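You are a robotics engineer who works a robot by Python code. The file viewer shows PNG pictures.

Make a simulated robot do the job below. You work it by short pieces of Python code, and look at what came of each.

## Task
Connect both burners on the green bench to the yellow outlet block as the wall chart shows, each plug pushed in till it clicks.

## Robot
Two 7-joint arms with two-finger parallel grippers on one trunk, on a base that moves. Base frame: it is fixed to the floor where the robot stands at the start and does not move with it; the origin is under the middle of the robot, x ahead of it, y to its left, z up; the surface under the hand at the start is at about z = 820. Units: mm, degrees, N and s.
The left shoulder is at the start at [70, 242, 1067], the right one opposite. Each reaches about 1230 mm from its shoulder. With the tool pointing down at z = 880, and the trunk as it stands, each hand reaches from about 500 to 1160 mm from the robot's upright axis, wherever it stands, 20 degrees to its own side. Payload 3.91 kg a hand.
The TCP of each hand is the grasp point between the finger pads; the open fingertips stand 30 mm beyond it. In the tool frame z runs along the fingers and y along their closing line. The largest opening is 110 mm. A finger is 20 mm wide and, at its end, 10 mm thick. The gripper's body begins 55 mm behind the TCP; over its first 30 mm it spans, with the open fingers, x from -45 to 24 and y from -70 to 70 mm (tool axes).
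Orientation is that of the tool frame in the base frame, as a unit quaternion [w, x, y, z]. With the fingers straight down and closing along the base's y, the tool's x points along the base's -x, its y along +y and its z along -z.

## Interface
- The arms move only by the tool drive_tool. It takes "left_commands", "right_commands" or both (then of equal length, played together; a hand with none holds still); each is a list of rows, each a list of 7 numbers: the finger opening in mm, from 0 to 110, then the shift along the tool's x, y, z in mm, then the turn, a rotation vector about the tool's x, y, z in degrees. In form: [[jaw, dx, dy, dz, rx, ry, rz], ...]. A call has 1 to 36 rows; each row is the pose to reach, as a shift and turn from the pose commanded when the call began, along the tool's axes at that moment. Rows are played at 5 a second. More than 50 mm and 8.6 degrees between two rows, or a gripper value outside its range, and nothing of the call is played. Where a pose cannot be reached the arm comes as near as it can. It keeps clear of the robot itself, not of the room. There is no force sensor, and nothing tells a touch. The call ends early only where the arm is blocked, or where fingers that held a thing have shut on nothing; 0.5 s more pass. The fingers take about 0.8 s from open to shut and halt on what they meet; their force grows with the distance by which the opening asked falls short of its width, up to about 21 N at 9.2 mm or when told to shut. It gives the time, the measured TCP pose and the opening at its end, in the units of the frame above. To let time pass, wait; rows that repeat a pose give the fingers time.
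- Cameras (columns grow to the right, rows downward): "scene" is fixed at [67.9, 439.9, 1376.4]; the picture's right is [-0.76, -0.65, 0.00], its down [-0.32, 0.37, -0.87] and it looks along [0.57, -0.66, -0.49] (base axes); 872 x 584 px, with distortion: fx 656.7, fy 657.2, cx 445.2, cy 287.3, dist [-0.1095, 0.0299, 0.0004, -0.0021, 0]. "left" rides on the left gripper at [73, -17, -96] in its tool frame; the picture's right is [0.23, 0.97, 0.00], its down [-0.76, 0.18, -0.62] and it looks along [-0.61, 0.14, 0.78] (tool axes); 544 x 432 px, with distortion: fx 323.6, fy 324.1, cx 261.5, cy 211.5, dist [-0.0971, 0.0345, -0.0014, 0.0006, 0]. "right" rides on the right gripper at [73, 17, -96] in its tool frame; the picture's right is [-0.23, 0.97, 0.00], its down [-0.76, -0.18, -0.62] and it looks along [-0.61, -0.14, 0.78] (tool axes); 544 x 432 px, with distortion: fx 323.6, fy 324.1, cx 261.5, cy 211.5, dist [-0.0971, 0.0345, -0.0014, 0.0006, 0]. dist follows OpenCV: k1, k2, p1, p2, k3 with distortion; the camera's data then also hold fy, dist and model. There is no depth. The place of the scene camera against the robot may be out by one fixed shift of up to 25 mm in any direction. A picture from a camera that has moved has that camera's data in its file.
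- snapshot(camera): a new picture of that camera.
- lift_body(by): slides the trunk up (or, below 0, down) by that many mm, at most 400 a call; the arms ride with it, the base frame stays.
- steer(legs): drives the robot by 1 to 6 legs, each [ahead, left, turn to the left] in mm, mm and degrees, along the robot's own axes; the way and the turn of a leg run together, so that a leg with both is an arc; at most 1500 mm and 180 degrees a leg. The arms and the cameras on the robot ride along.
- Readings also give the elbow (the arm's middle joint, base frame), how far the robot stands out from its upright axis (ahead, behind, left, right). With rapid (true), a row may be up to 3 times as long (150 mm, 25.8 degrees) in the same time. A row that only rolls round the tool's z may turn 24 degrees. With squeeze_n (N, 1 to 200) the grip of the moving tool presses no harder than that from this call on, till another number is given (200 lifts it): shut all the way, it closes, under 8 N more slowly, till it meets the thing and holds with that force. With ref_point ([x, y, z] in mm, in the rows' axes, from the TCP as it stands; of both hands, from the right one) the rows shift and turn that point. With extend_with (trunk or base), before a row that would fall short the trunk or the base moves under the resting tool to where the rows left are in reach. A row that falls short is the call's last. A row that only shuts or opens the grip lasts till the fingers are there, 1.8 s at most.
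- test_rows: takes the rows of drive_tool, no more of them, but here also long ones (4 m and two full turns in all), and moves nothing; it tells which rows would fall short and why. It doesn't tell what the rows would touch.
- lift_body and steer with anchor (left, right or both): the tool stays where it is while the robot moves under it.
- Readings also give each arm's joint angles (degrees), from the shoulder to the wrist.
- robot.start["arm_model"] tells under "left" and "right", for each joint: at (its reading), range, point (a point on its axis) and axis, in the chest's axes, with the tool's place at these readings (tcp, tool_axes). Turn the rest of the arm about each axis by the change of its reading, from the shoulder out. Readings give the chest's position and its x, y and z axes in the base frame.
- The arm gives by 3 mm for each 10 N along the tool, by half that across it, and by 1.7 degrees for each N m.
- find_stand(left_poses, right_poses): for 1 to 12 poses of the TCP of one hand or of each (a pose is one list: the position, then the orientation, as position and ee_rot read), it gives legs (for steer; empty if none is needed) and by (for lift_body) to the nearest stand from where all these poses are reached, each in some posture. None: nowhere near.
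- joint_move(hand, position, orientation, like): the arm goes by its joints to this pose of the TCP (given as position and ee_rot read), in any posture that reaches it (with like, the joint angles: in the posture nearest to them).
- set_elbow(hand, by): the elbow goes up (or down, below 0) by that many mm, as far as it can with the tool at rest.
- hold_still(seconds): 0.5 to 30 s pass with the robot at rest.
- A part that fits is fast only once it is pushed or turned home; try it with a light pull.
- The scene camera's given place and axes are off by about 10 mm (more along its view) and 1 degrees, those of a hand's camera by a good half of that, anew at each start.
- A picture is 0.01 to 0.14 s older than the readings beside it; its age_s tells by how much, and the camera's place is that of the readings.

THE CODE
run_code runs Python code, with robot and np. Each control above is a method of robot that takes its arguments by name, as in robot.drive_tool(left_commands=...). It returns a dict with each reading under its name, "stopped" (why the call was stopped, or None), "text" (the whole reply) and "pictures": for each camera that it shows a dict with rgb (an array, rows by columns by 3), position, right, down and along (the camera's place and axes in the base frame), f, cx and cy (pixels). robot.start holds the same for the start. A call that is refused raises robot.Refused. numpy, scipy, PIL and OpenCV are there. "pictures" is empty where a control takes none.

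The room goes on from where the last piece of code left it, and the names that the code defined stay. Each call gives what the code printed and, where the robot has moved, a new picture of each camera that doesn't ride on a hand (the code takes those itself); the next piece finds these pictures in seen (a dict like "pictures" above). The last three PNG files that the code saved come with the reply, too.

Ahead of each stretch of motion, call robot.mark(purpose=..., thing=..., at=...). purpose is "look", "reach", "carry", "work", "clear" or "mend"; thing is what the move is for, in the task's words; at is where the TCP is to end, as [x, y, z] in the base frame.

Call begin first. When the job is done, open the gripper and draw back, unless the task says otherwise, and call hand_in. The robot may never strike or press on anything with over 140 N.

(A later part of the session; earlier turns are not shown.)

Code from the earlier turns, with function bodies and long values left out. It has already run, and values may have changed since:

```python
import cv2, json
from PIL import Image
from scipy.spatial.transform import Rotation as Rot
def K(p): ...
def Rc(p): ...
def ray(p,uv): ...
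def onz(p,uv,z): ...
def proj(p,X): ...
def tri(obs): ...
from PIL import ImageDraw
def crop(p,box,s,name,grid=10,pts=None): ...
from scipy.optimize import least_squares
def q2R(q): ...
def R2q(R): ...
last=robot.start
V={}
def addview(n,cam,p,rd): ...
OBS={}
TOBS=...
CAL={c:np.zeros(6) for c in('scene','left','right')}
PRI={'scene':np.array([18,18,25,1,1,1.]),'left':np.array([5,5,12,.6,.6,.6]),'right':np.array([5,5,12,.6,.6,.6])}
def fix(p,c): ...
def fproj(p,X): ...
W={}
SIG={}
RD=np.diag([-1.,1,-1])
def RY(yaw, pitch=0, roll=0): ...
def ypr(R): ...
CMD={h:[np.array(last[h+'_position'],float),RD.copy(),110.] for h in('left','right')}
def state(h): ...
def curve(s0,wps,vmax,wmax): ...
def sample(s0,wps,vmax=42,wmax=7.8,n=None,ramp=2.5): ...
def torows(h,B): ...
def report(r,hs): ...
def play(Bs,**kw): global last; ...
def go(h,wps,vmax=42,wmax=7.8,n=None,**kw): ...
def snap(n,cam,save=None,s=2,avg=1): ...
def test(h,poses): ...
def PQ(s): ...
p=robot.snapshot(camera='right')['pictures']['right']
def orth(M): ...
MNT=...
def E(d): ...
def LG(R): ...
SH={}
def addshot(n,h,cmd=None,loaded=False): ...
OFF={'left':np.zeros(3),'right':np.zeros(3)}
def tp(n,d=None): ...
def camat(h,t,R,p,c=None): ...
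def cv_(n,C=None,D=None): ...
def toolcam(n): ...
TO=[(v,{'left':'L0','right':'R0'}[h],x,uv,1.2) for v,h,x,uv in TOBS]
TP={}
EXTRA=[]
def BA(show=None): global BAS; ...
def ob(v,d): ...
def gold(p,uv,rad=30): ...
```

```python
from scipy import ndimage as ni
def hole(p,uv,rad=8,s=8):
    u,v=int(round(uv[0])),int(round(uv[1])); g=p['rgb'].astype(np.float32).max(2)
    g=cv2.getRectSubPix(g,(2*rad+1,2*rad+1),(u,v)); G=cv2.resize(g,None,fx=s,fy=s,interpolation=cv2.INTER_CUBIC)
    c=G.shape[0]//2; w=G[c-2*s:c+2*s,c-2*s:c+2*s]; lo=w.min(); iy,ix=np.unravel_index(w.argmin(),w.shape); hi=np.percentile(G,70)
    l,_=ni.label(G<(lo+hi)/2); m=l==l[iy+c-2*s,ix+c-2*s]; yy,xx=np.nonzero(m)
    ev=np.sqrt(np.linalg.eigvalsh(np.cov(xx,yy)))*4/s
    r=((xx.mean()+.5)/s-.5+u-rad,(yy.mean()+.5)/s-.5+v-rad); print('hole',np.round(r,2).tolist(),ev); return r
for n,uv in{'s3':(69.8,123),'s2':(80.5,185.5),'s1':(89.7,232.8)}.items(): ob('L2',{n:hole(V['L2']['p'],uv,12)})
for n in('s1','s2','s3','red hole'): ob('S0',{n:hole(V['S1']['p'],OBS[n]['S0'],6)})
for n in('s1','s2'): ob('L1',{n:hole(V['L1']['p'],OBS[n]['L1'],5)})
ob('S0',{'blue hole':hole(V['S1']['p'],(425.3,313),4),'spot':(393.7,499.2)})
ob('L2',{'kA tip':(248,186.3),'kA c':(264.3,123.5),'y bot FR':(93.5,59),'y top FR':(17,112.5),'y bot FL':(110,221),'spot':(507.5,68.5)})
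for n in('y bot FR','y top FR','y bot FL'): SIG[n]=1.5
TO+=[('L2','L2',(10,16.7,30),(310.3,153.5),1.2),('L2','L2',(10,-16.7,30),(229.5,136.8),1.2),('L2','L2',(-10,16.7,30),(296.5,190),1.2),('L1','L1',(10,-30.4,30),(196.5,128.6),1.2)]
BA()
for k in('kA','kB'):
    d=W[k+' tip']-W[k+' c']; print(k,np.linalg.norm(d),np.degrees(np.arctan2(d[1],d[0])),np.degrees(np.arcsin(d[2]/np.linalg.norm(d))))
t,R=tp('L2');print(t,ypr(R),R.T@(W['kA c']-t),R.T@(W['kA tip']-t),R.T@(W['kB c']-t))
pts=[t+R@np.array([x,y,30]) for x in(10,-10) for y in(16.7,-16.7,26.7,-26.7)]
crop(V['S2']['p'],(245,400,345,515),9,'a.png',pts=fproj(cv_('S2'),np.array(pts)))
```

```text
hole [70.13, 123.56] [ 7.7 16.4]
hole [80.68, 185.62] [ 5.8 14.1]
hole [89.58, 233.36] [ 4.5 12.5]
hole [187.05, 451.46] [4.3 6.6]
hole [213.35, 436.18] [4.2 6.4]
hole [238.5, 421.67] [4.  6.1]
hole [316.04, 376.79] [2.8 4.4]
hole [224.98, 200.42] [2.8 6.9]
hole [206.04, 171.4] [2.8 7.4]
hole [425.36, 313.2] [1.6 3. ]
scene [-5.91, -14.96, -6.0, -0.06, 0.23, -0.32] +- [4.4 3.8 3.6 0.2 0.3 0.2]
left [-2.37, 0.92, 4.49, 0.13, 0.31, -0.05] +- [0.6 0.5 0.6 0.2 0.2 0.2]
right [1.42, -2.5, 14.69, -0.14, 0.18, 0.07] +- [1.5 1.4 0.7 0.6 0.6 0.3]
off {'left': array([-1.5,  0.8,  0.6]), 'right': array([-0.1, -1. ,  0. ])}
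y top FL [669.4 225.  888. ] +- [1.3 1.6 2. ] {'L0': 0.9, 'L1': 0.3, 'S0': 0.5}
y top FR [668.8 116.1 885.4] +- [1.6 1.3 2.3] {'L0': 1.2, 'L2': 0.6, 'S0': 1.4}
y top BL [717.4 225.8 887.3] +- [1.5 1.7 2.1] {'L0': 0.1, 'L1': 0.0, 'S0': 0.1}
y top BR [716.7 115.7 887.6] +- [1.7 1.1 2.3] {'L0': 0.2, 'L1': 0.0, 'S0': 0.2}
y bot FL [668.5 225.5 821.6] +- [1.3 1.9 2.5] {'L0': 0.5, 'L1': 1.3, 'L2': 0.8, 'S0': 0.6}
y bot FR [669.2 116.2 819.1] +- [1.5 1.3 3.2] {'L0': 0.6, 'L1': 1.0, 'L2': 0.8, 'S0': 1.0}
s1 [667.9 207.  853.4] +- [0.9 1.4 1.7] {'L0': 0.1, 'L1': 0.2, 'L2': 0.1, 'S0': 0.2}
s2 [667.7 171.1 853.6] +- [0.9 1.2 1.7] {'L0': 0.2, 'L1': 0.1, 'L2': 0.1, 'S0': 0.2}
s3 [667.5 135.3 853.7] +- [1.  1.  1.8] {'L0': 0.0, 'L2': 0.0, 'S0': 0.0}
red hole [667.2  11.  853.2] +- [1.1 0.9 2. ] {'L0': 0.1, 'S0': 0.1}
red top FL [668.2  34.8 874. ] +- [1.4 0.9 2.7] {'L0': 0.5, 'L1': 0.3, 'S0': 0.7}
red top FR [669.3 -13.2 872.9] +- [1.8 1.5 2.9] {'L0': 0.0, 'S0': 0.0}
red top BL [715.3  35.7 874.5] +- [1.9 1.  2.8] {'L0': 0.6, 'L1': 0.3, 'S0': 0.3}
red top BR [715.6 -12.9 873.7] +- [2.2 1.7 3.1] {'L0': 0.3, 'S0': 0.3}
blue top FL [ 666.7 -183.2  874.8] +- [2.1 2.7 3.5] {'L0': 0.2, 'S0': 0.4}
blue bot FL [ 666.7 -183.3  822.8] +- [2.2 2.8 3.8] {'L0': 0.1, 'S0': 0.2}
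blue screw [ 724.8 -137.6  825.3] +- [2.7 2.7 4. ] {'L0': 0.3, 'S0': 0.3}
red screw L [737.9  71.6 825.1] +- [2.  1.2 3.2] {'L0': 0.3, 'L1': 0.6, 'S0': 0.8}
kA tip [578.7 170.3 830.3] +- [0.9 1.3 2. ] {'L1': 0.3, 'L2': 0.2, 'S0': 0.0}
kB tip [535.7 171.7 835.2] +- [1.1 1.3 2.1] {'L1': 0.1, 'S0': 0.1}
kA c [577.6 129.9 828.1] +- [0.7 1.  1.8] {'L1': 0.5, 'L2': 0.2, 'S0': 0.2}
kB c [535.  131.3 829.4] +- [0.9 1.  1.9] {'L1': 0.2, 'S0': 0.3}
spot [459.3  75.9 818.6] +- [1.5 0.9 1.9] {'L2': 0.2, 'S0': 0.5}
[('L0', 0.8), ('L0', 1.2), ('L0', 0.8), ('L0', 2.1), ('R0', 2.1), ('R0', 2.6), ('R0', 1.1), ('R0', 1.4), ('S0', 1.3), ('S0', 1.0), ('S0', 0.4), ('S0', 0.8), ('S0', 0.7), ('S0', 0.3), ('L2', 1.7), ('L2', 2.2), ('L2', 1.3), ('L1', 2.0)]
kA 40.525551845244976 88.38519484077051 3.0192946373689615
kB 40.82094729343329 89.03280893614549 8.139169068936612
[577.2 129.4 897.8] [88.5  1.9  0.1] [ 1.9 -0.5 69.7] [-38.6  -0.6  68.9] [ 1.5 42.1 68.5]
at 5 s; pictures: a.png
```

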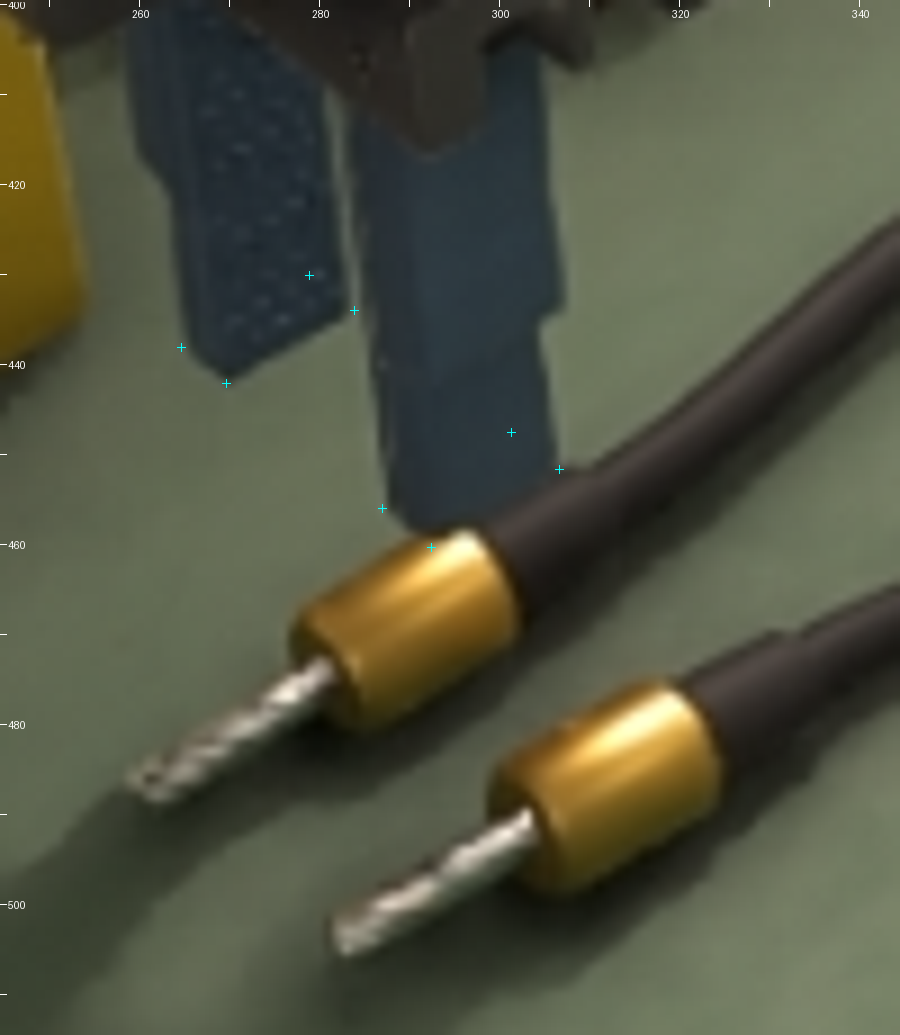

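```python
TO+=[('S2','L2',(10,-16.7,30),(283.2,434),1.0),('S2','L2',(-10,-16.7,30),(269.8,441.7),1.0)]
go('left',[[579.3,126.8,851.7,88.6,2,0,33]],vmax=20)
r=play({'left':[np.r_[state('left')[:6],0]]})
snap('L3','left','a.png',avg=3); addshot('L3','left'); snap('S3','scene',avg=3)
crop(V['S3']['p'],(245,400,345,515),9,'c.png')
crop(V['L3']['p'],(190,80,340,280),6,'b.png')
```

```text
stopped None clock 6.4
left [578.4, 128.6, 853.3] [88.38, 1.86, 0.11] gap 33.4 cmd [579.3 126.8 851.7  88.6   2.   -0.   33. ] 
  j [95.5, 46.7, -98.7, 129.3, -90.6, 85.8, -9.2] elbow [464.0, 609.4, 1099.5]
 base [1.0, 1.8, -0.1] chest [8.1, -1.9, 1067.2]
stopped None clock 7.4
left [578.0, 128.4, 853.5] [88.38, 1.94, 0.19] gap 17.8 cmd [579.3 126.8 851.7  88.6   2.   -0.    0. ] 
  j [95.6, 46.7, -98.6, 129.2, -90.4, 85.9, -9.3] elbow [466.0, 611.7, 1101.5]
 base [1.0, 1.8, -0.1] chest [8.0, -1.9, 1067.2]
at 7 s; pictures: scene, a.png, c.png, b.png
```

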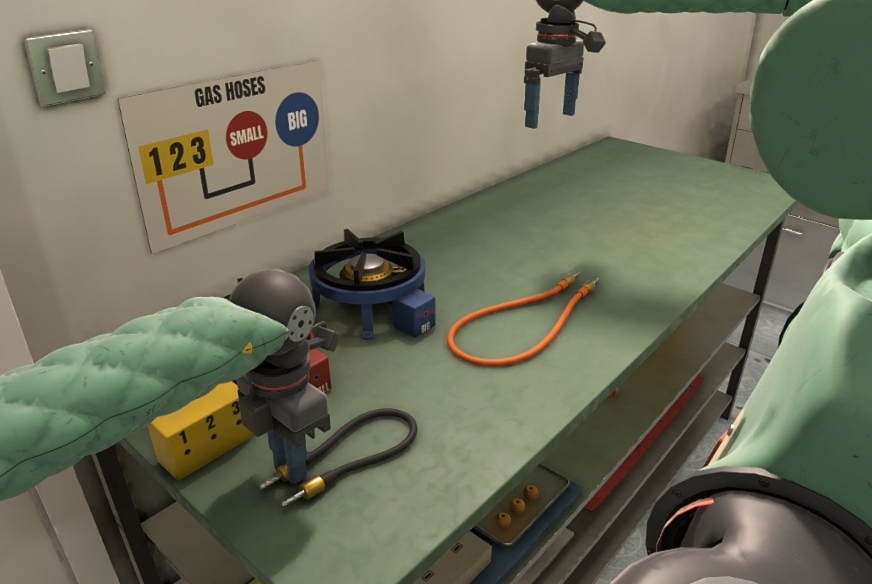

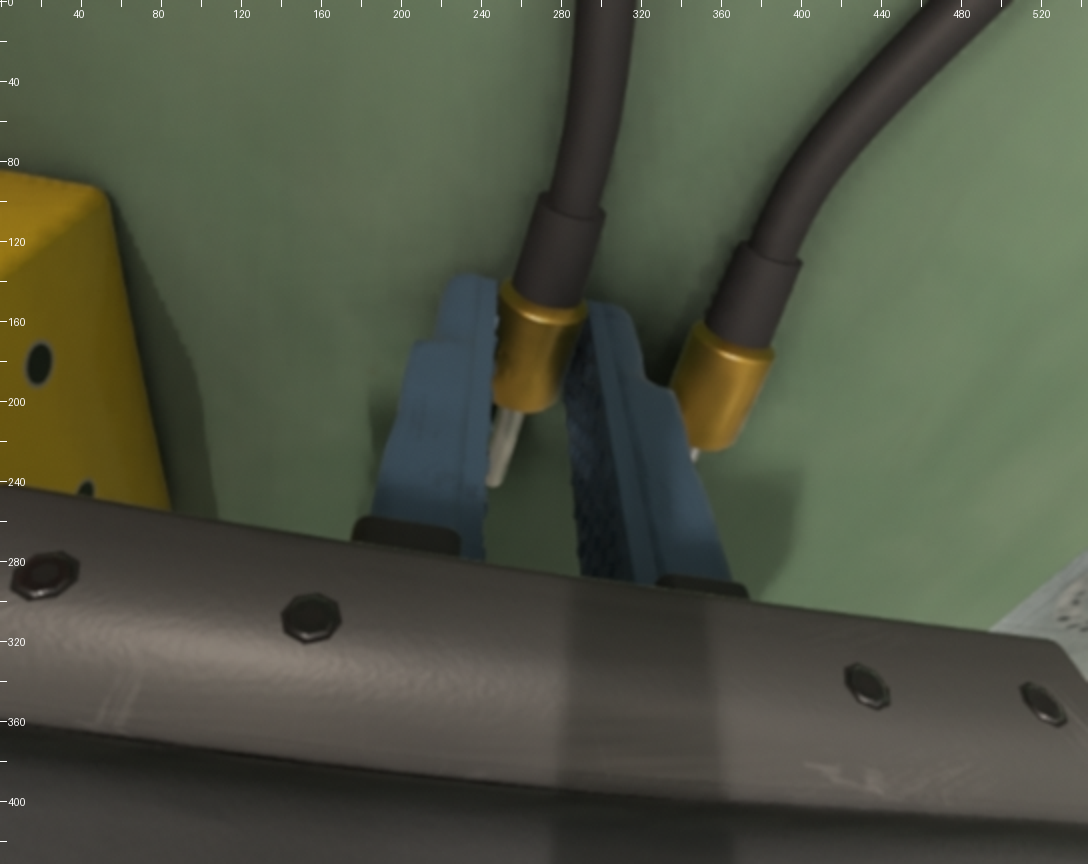

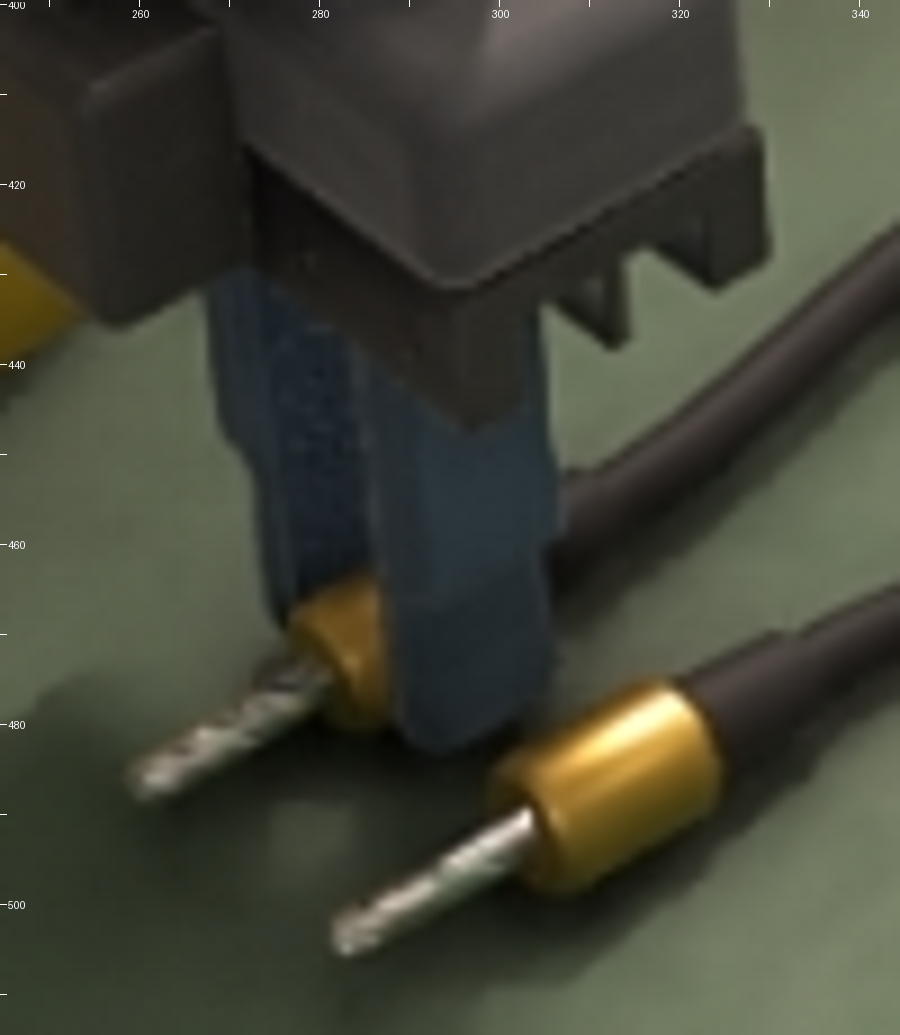

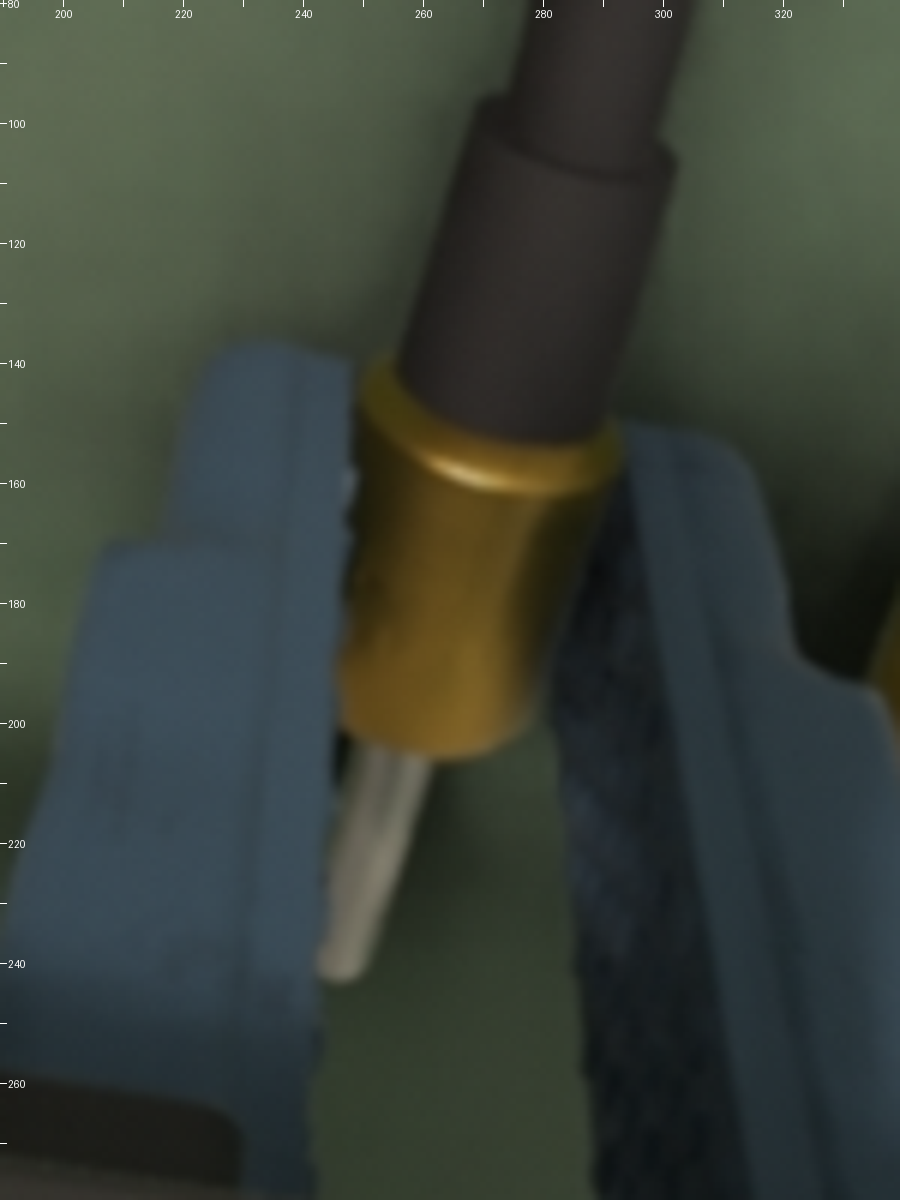

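```python
ob('L3',{'s3':hole(V['L3']['p'],(19,181),16),'y bot FR':(52.5,93.5)})
robot.mark(purpose='carry',thing='plug of the black hose to the SMALL burner',at=[612,11,877])
go('left',[[581,115,876,76,1,0,0],[598,42,884,22,0,0,0],[613,10.5,876.5,0,0,0,0]],vmax=30,wmax=7.5)
snap('L4','left','a.png',avg=3); addshot('L4','left'); snap('S4','scene',avg=3)
crop(V['S4']['p'],(285,335,385,435),9,'c.png')
crop(V['L4']['p'],(190,80,340,280),6,'b.png')
```

```text
hole [19.17, 181.58] [12.6 21. ]
stopped None clock 10.8
left [610.5, 11.5, 876.7] [0.11, -0.11, 0.0] gap 17.5 cmd [613.   10.5 876.5  -0.   -0.    0.    0. ] 
  j [94.9, 33.5, -95.0, 120.9, -88.1, 85.7, -92.6] elbow [541.1, 509.5, 1110.2]
 base [1.0, 1.8, -0.1] chest [9.4, -2.8, 1070.5]
at 11 s; pictures: scene, a.png, c.png, b.png
```

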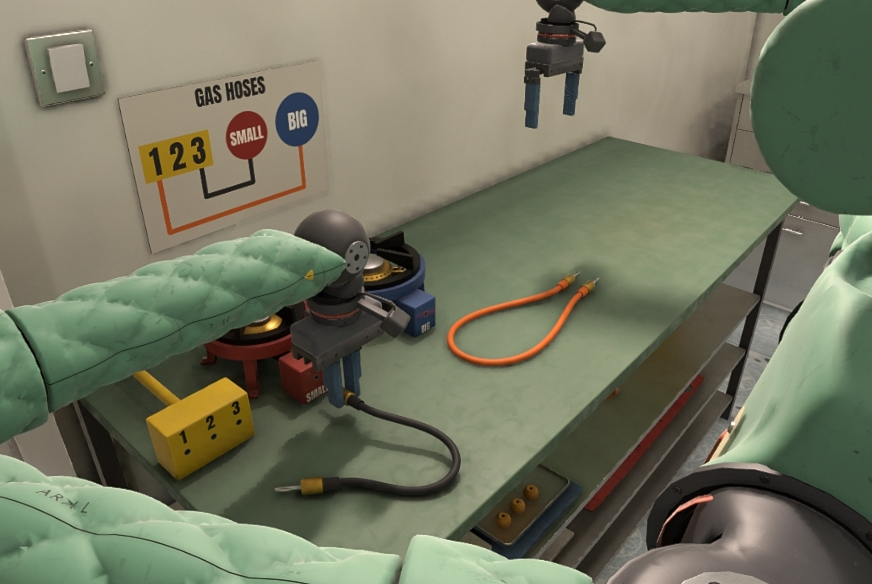

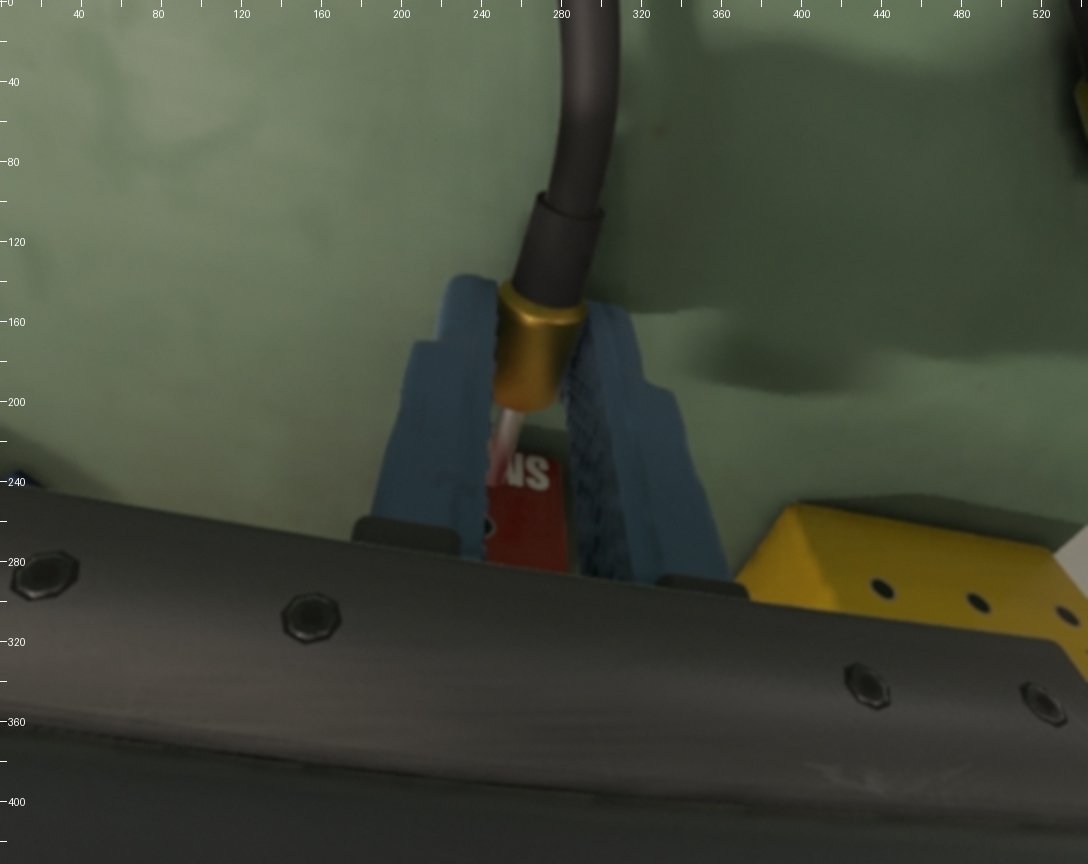

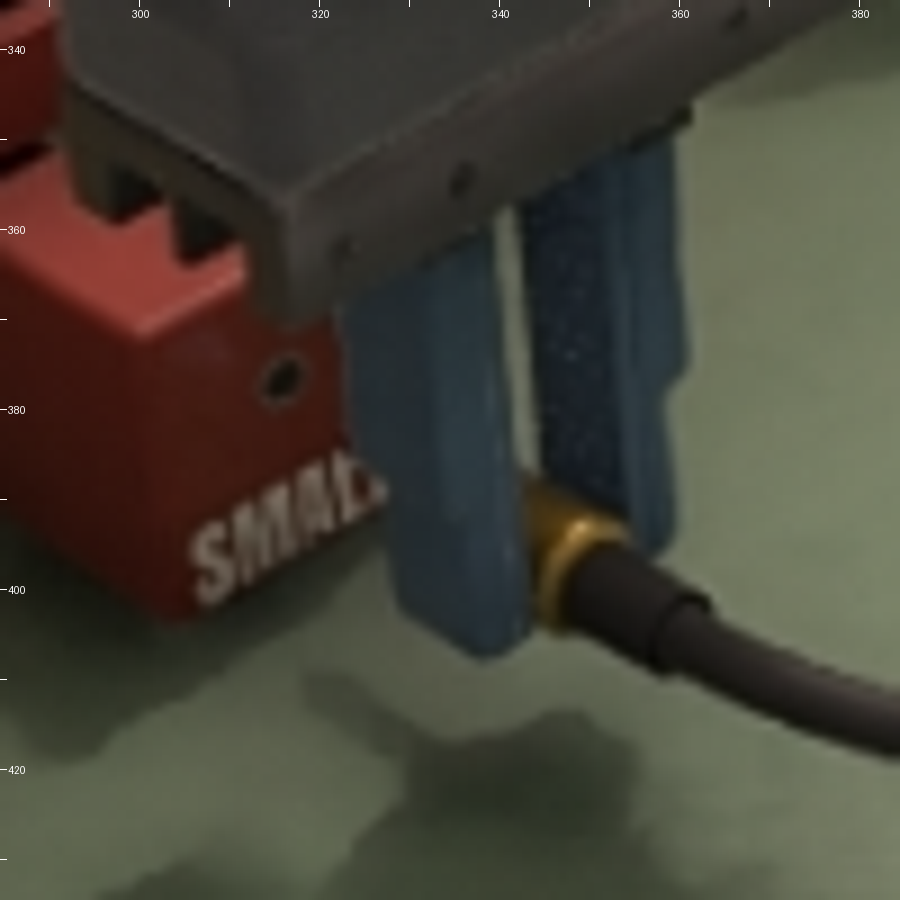

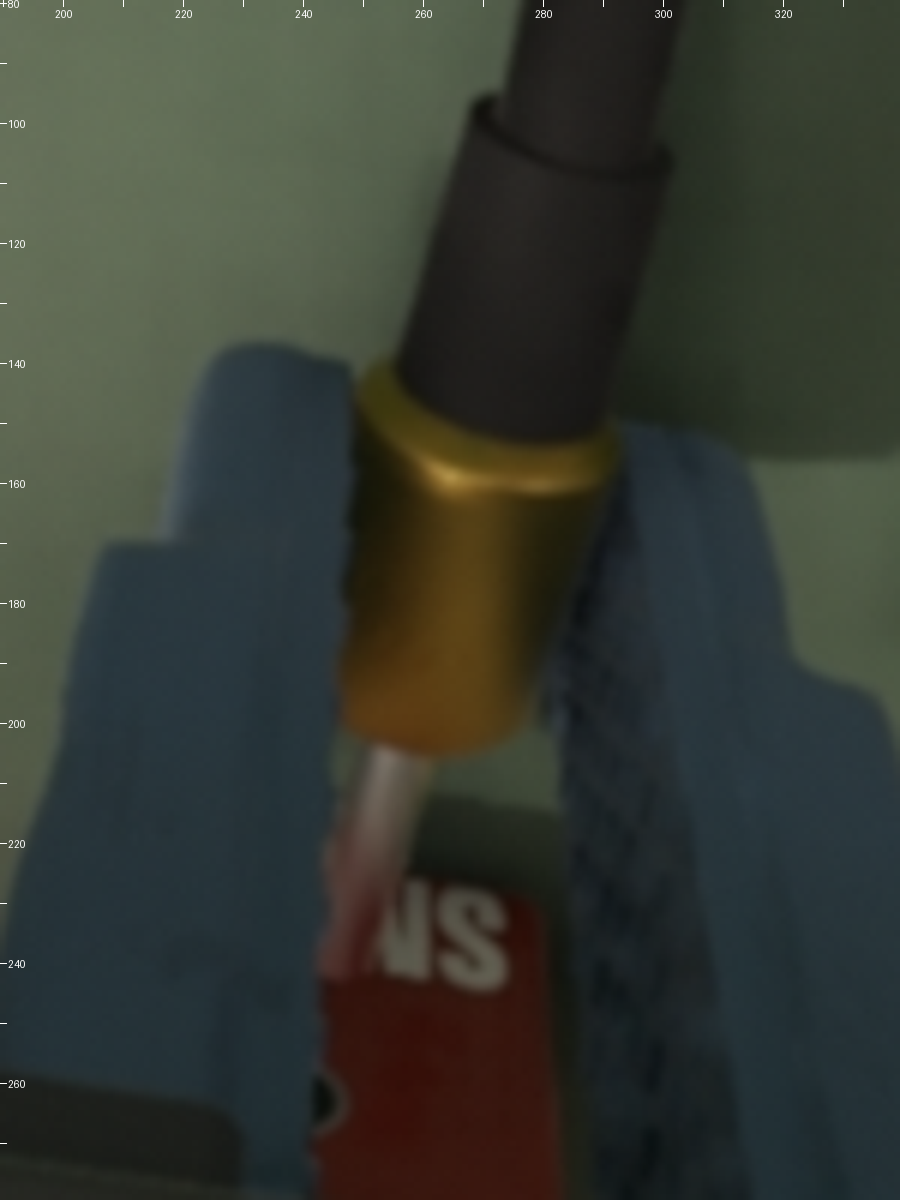

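```python
def zoom(items,name,s=14,gain=1.8):
    ims=[]
    for p,box,curves in items:
        a=np.clip(p['rgb'][box[1]:box[3],box[0]:box[2]].astype(float)*gain,0,255).astype(np.uint8)
        im=Image.fromarray(a).resize((a.shape[1]*s,a.shape[0]*s),Image.BICUBIC); d=ImageDraw.Draw(im)
        for u in range(-(-box[0]//5)*5,box[2],5):
            x=(u-box[0]+.5)*s; d.line([x,0,x,6],fill='white'); d.text((x-8,8),str(u),fill='white')
        for v in range(-(-box[1]//5)*5,box[3],5):
            y=(v-box[1]+.5)*s; d.line([0,y,6,y],fill='white'); d.text((8,y-5),str(v),fill='white')
        for c in curves:
            for u,v in c:
                x=(u-box[0]+.5)*s;y=(v-box[1]+.5)*s; d.ellipse([x-1,y-1,x+1,y+1],fill=(0,255,255))
        ims.append(im)
    o=Image.new('RGB',(sum(i.width+6 for i in ims),max(i.height for i in ims)));x=0
    for i in ims: o.paste(i,(x,0));x+=i.width+6
    o.save(name)
def circ(c,ax,r,n=36):
    ax=np.array(ax,float)/np.linalg.norm(ax); a=np.cross(ax,[0,0,1.]);a/=np.linalg.norm(a);b=np.cross(ax,a);t=np.linspace(0,2*np.pi,n,endpoint=False)
    return c+r*(np.outer(np.cos(t),a)+np.outer(np.sin(t),b))
for n,uv in{'s3':(441,294),'s2':(489,301),'s1':(533.5,307.5)}.items(): ob('L4',{n:hole(V['L4']['p'],uv,9)})
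ob('L4',{'red hole':(240.8,262.8)})
TP['A tip']=np.array([-42,0,23.5])
TO+=[('L3','L3','A tip',(246.1,240.7),.6),('S3','L3','A tip',(260.8,486.2),.5)]
BA(['s1','s2','s3','hole','A ','spot'])
t,R=tp('L3');print('tip on table in tool',R.T@(W['kA tip']-t),R.T@(W['kA c']-t))
t,R=tp('L4');print(t,ypr(R),'hole in tool',R.T@(W['red hole']-t))
X=[1,0,0]
zoom([(V['L3']['p'],(0,160,40,205),[fproj(cv_('L3'),circ(W['s3'],X,r)) for r in(3,4)]),(V['L4']['p'],(228,225,268,275),[fproj(cv_('L4'),circ(W['red hole'],X,r)) for r in(3,4)]+[fproj(toolcam('L4'),circ(TP['A tip'],X,2))])],'a.png',gain=2.2,s=16)
ax=W['kA tip']-W['kA c'];ax/=np.linalg.norm(ax)
zoom([(V['L3']['p'],(230,200,270,250),[fproj(toolcam('L4'),circ(TP['A tip']+[d,0,0],X,r)) for d,r in[(0,2),(10,3)]]),(V['L2']['p'],(232,145,272,195),[fproj(cv_('L2'),circ(W['kA tip']-ax*d,ax,r)) for d,r in[(0,2),(10,3)]]),(V['S2']['p'],(252,460,292,500),[fproj(cv_('S2'),circ(W['kA tip']-ax*d,ax,r)) for d,r in[(0,2),(10,3)]])],'b.png',s=13)
```

```text
hole [440.9, 294.02] [ 6.8 13.3]
hole [488.77, 301.08] [ 6.  13.6]
hole [533.3, 307.63] [ 5.3 14. ]
scene [-3.4, -14.53, -7.76, -0.05, 0.06, -0.3] +- [3.3 3.5 2.1 0.2 0.2 0.2]
left [-2.61, 0.68, 3.99, 0.03, 0.4, -0.12] +- [0.5 0.4 0.5 0.2 0.2 0.1]
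right [1.42, -2.5, 14.69, -0.14, 0.18, 0.07] +- [1.5 1.4 0.7 0.6 0.6 0.3]
off {'left': array([-1.7,  0.9,  0.6]), 'right': array([ 0., -1.,  0.])}
s1 [668.1 207.8 852.8] +- [0.7 0.8 0.8] {'L0': 0.2, 'L1': 0.3, 'L2': 0.1, 'L4': 0.1, 'S0': 0.1}
s2 [668.1 171.7 852.8] +- [0.7 0.7 0.8] {'L0': 0.2, 'L1': 0.2, 'L2': 0.1, 'L4': 0.1, 'S0': 0.2}
s3 [668.1 135.8 852.6] +- [0.6 0.7 0.8] {'L0': 0.2, 'L2': 0.2, 'L3': 0.1, 'L4': 0.2, 'S0': 0.1}
red hole [667.2  11.8 853.2] +- [0.9 0.5 1.1] {'L0': 0.5, 'L4': 0.2, 'S0': 0.1}
kA tip [578.6 170.8 829.5] +- [0.7 0.9 1.3] {'L1': 0.3, 'L2': 0.1, 'S0': 0.1}
kA c [577.5 130.2 827.2] +- [0.6 0.6 1. ] {'L1': 0.6, 'L2': 0.3, 'S0': 0.1}
spot [458.8  75.7 817.9] +- [1.  0.8 1.4] {'L2': 0.0, 'S0': 0.1}
A tip [-41.9   0.4  25.1] +- [0.8 0.4 0.8] [('L3', 0.1), ('S3', 0.2)]
tip on table in tool [-41.8   0.8  25.3] [-1.1  0.8 26.2]
[610.2  11.1 876.8] [ 0.2 -0.  -0.1] hole in tool [-57.    0.5  23.6]
at 11 s; pictures: a.png, b.png
```

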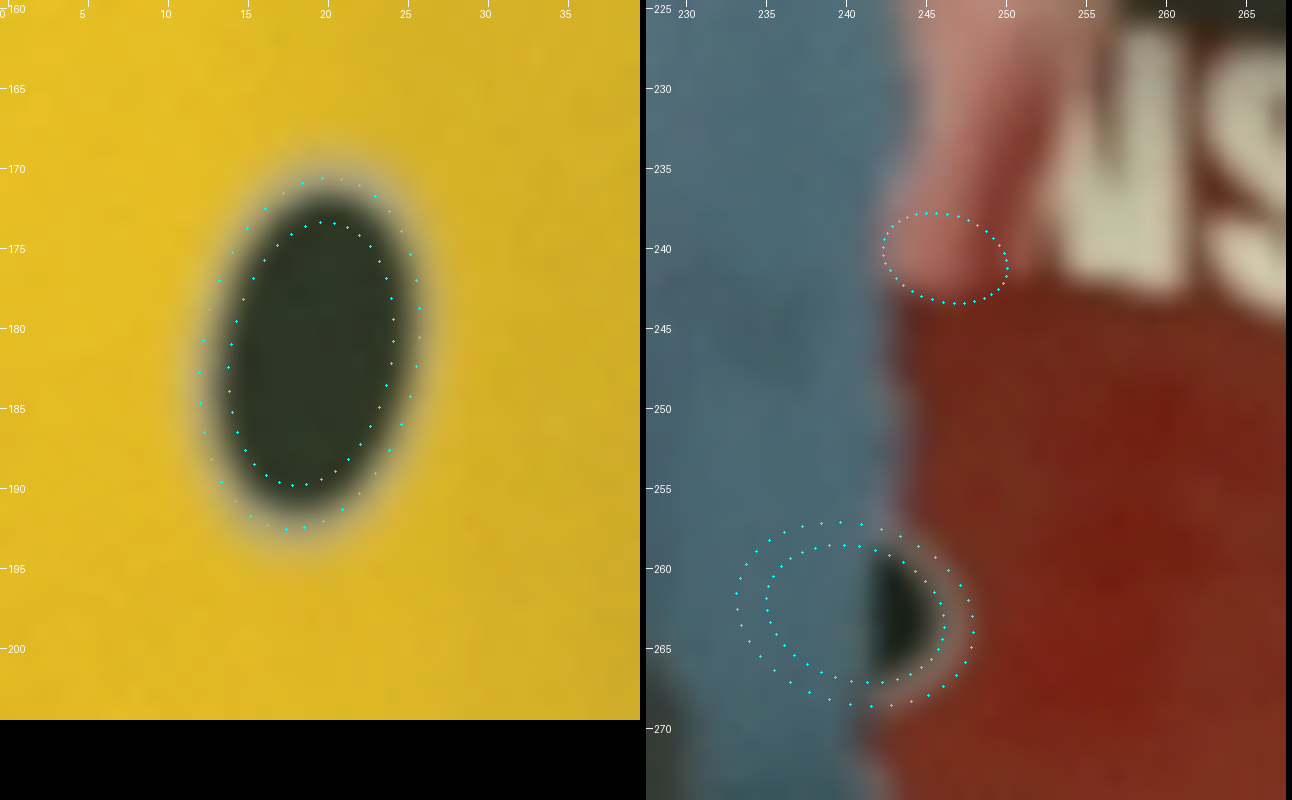

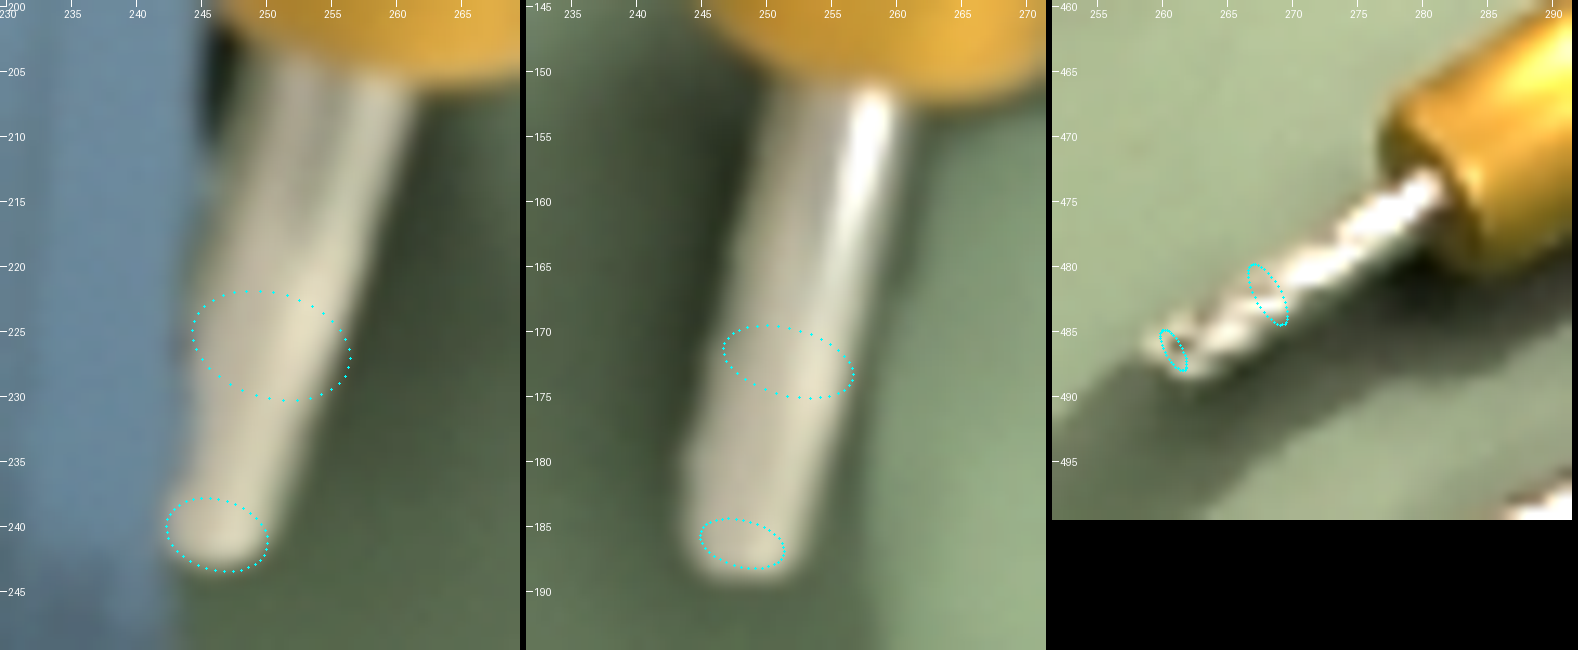

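```python
robot.mark(purpose='work',thing='plug of the black hose into the SMALL burner',at=[658,10.5,878])
go('left',[[622,10.5,878.4,0,-1,0,0],[632.4,10.5,878.4,0,-1,0,0]],vmax=6)
snap('L5','left',avg=3); addshot('L5','left',loaded=True); snap('S5','scene',avg=3)
crop(V['S5']['p'],(285,335,385,435),9,'c.png')
zoom([(V['L4']['p'],(220,90,320,280),[]),(V['L5']['p'],(220,90,320,280),[])],'b.png',s=6)
```

```text
stopped None clock 12.1
left [628.8, 11.3, 880.1] [0.23, -0.57, -0.11] gap 17.5 cmd [632.4  10.5 878.4   0.   -1.    0.    0. ] 
  j [94.8, 33.2, -94.6, 118.4, -87.2, 86.1, -94.9] elbow [541.4, 505.3, 1106.6]
 base [1.0, 1.8, -0.1] chest [9.2, -3.3, 1070.6]
at 12 s; pictures: scene, c.png, b.png
```

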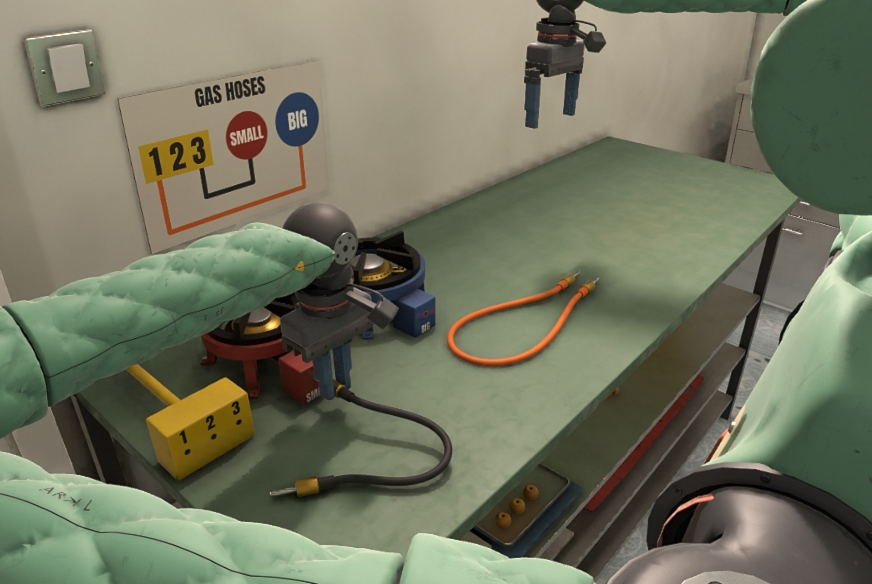

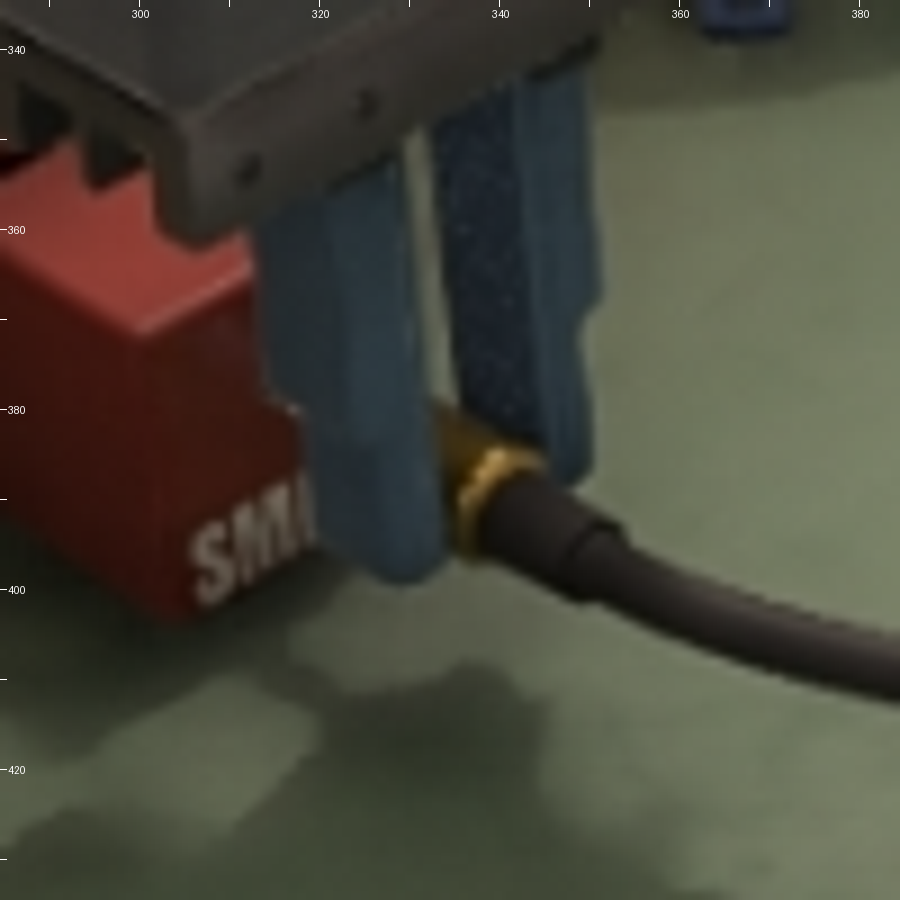

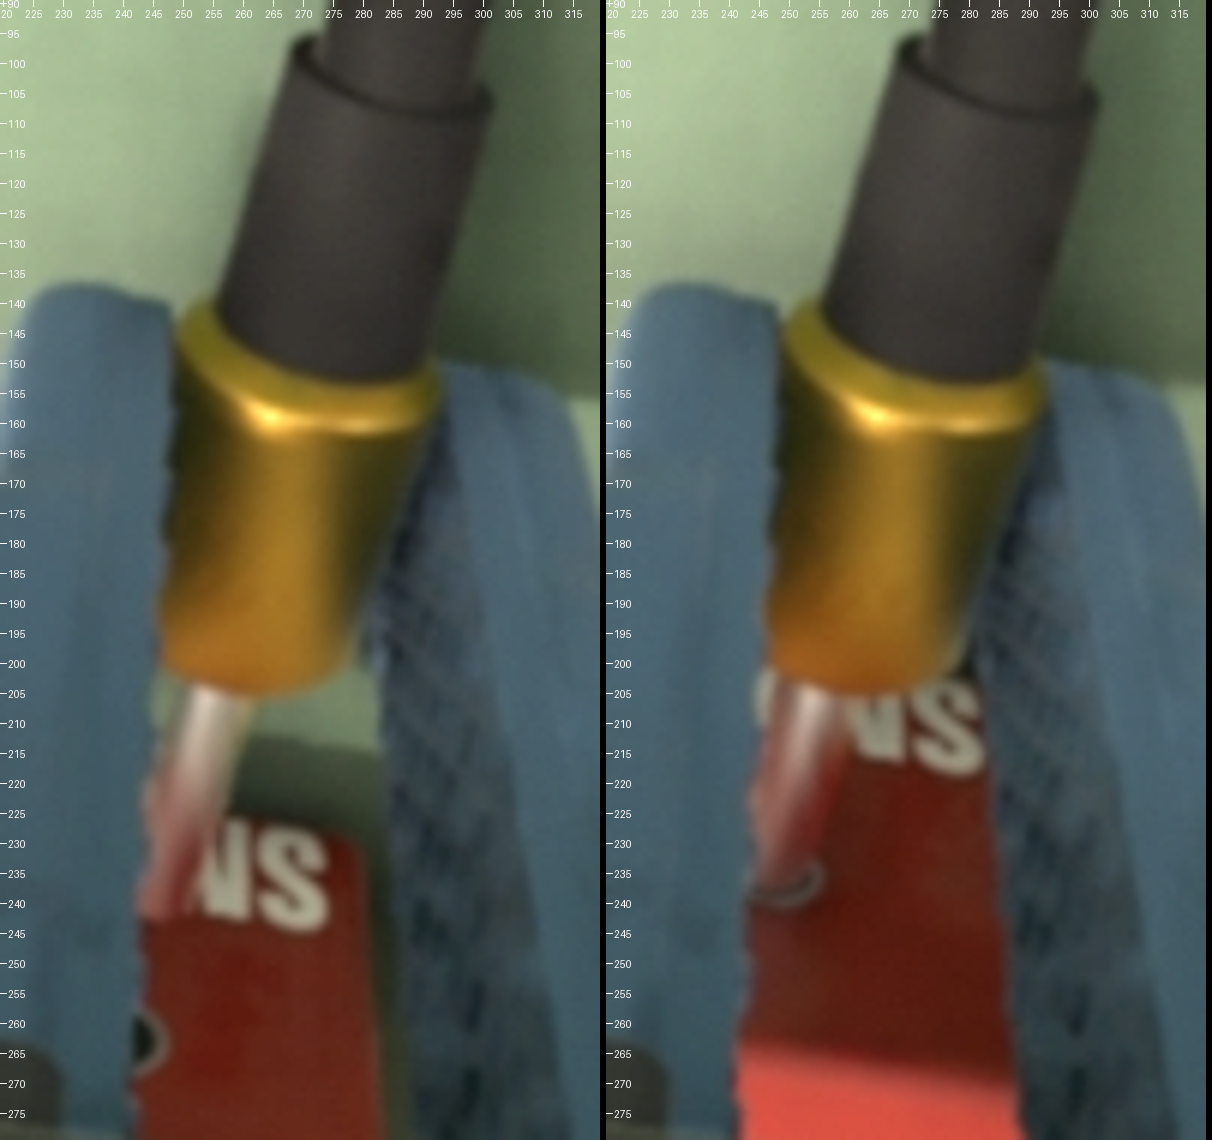

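```python
go('left',[[659,10.5,878.4,0,-1,0,0]],vmax=6)
snap('L6','left','a.png',avg=3); addshot('L6','left',loaded=True); snap('S6','scene',avg=3)
crop(V['S6']['p'],(285,335,385,435),9,'c.png')
zoom([(V['L5']['p'],(220,90,320,280),[]),(V['L6']['p'],(220,90,320,280),[])],'b.png',s=6)
```

```text
stopped None clock 13.7
left [654.0, 12.1, 878.9] [0.0, -1.38, 0.34] gap 17.5 cmd [659.   10.5 878.4   0.   -1.    0.    0. ] 
  j [94.5, 32.5, -94.4, 114.8, -86.4, 86.8, -98.1] elbow [547.2, 502.3, 1102.5]
 base [0.9, 1.8, -0.1] chest [6.6, -2.5, 1068.4]
at 14 s; pictures: scene, a.png, c.png, b.png
```

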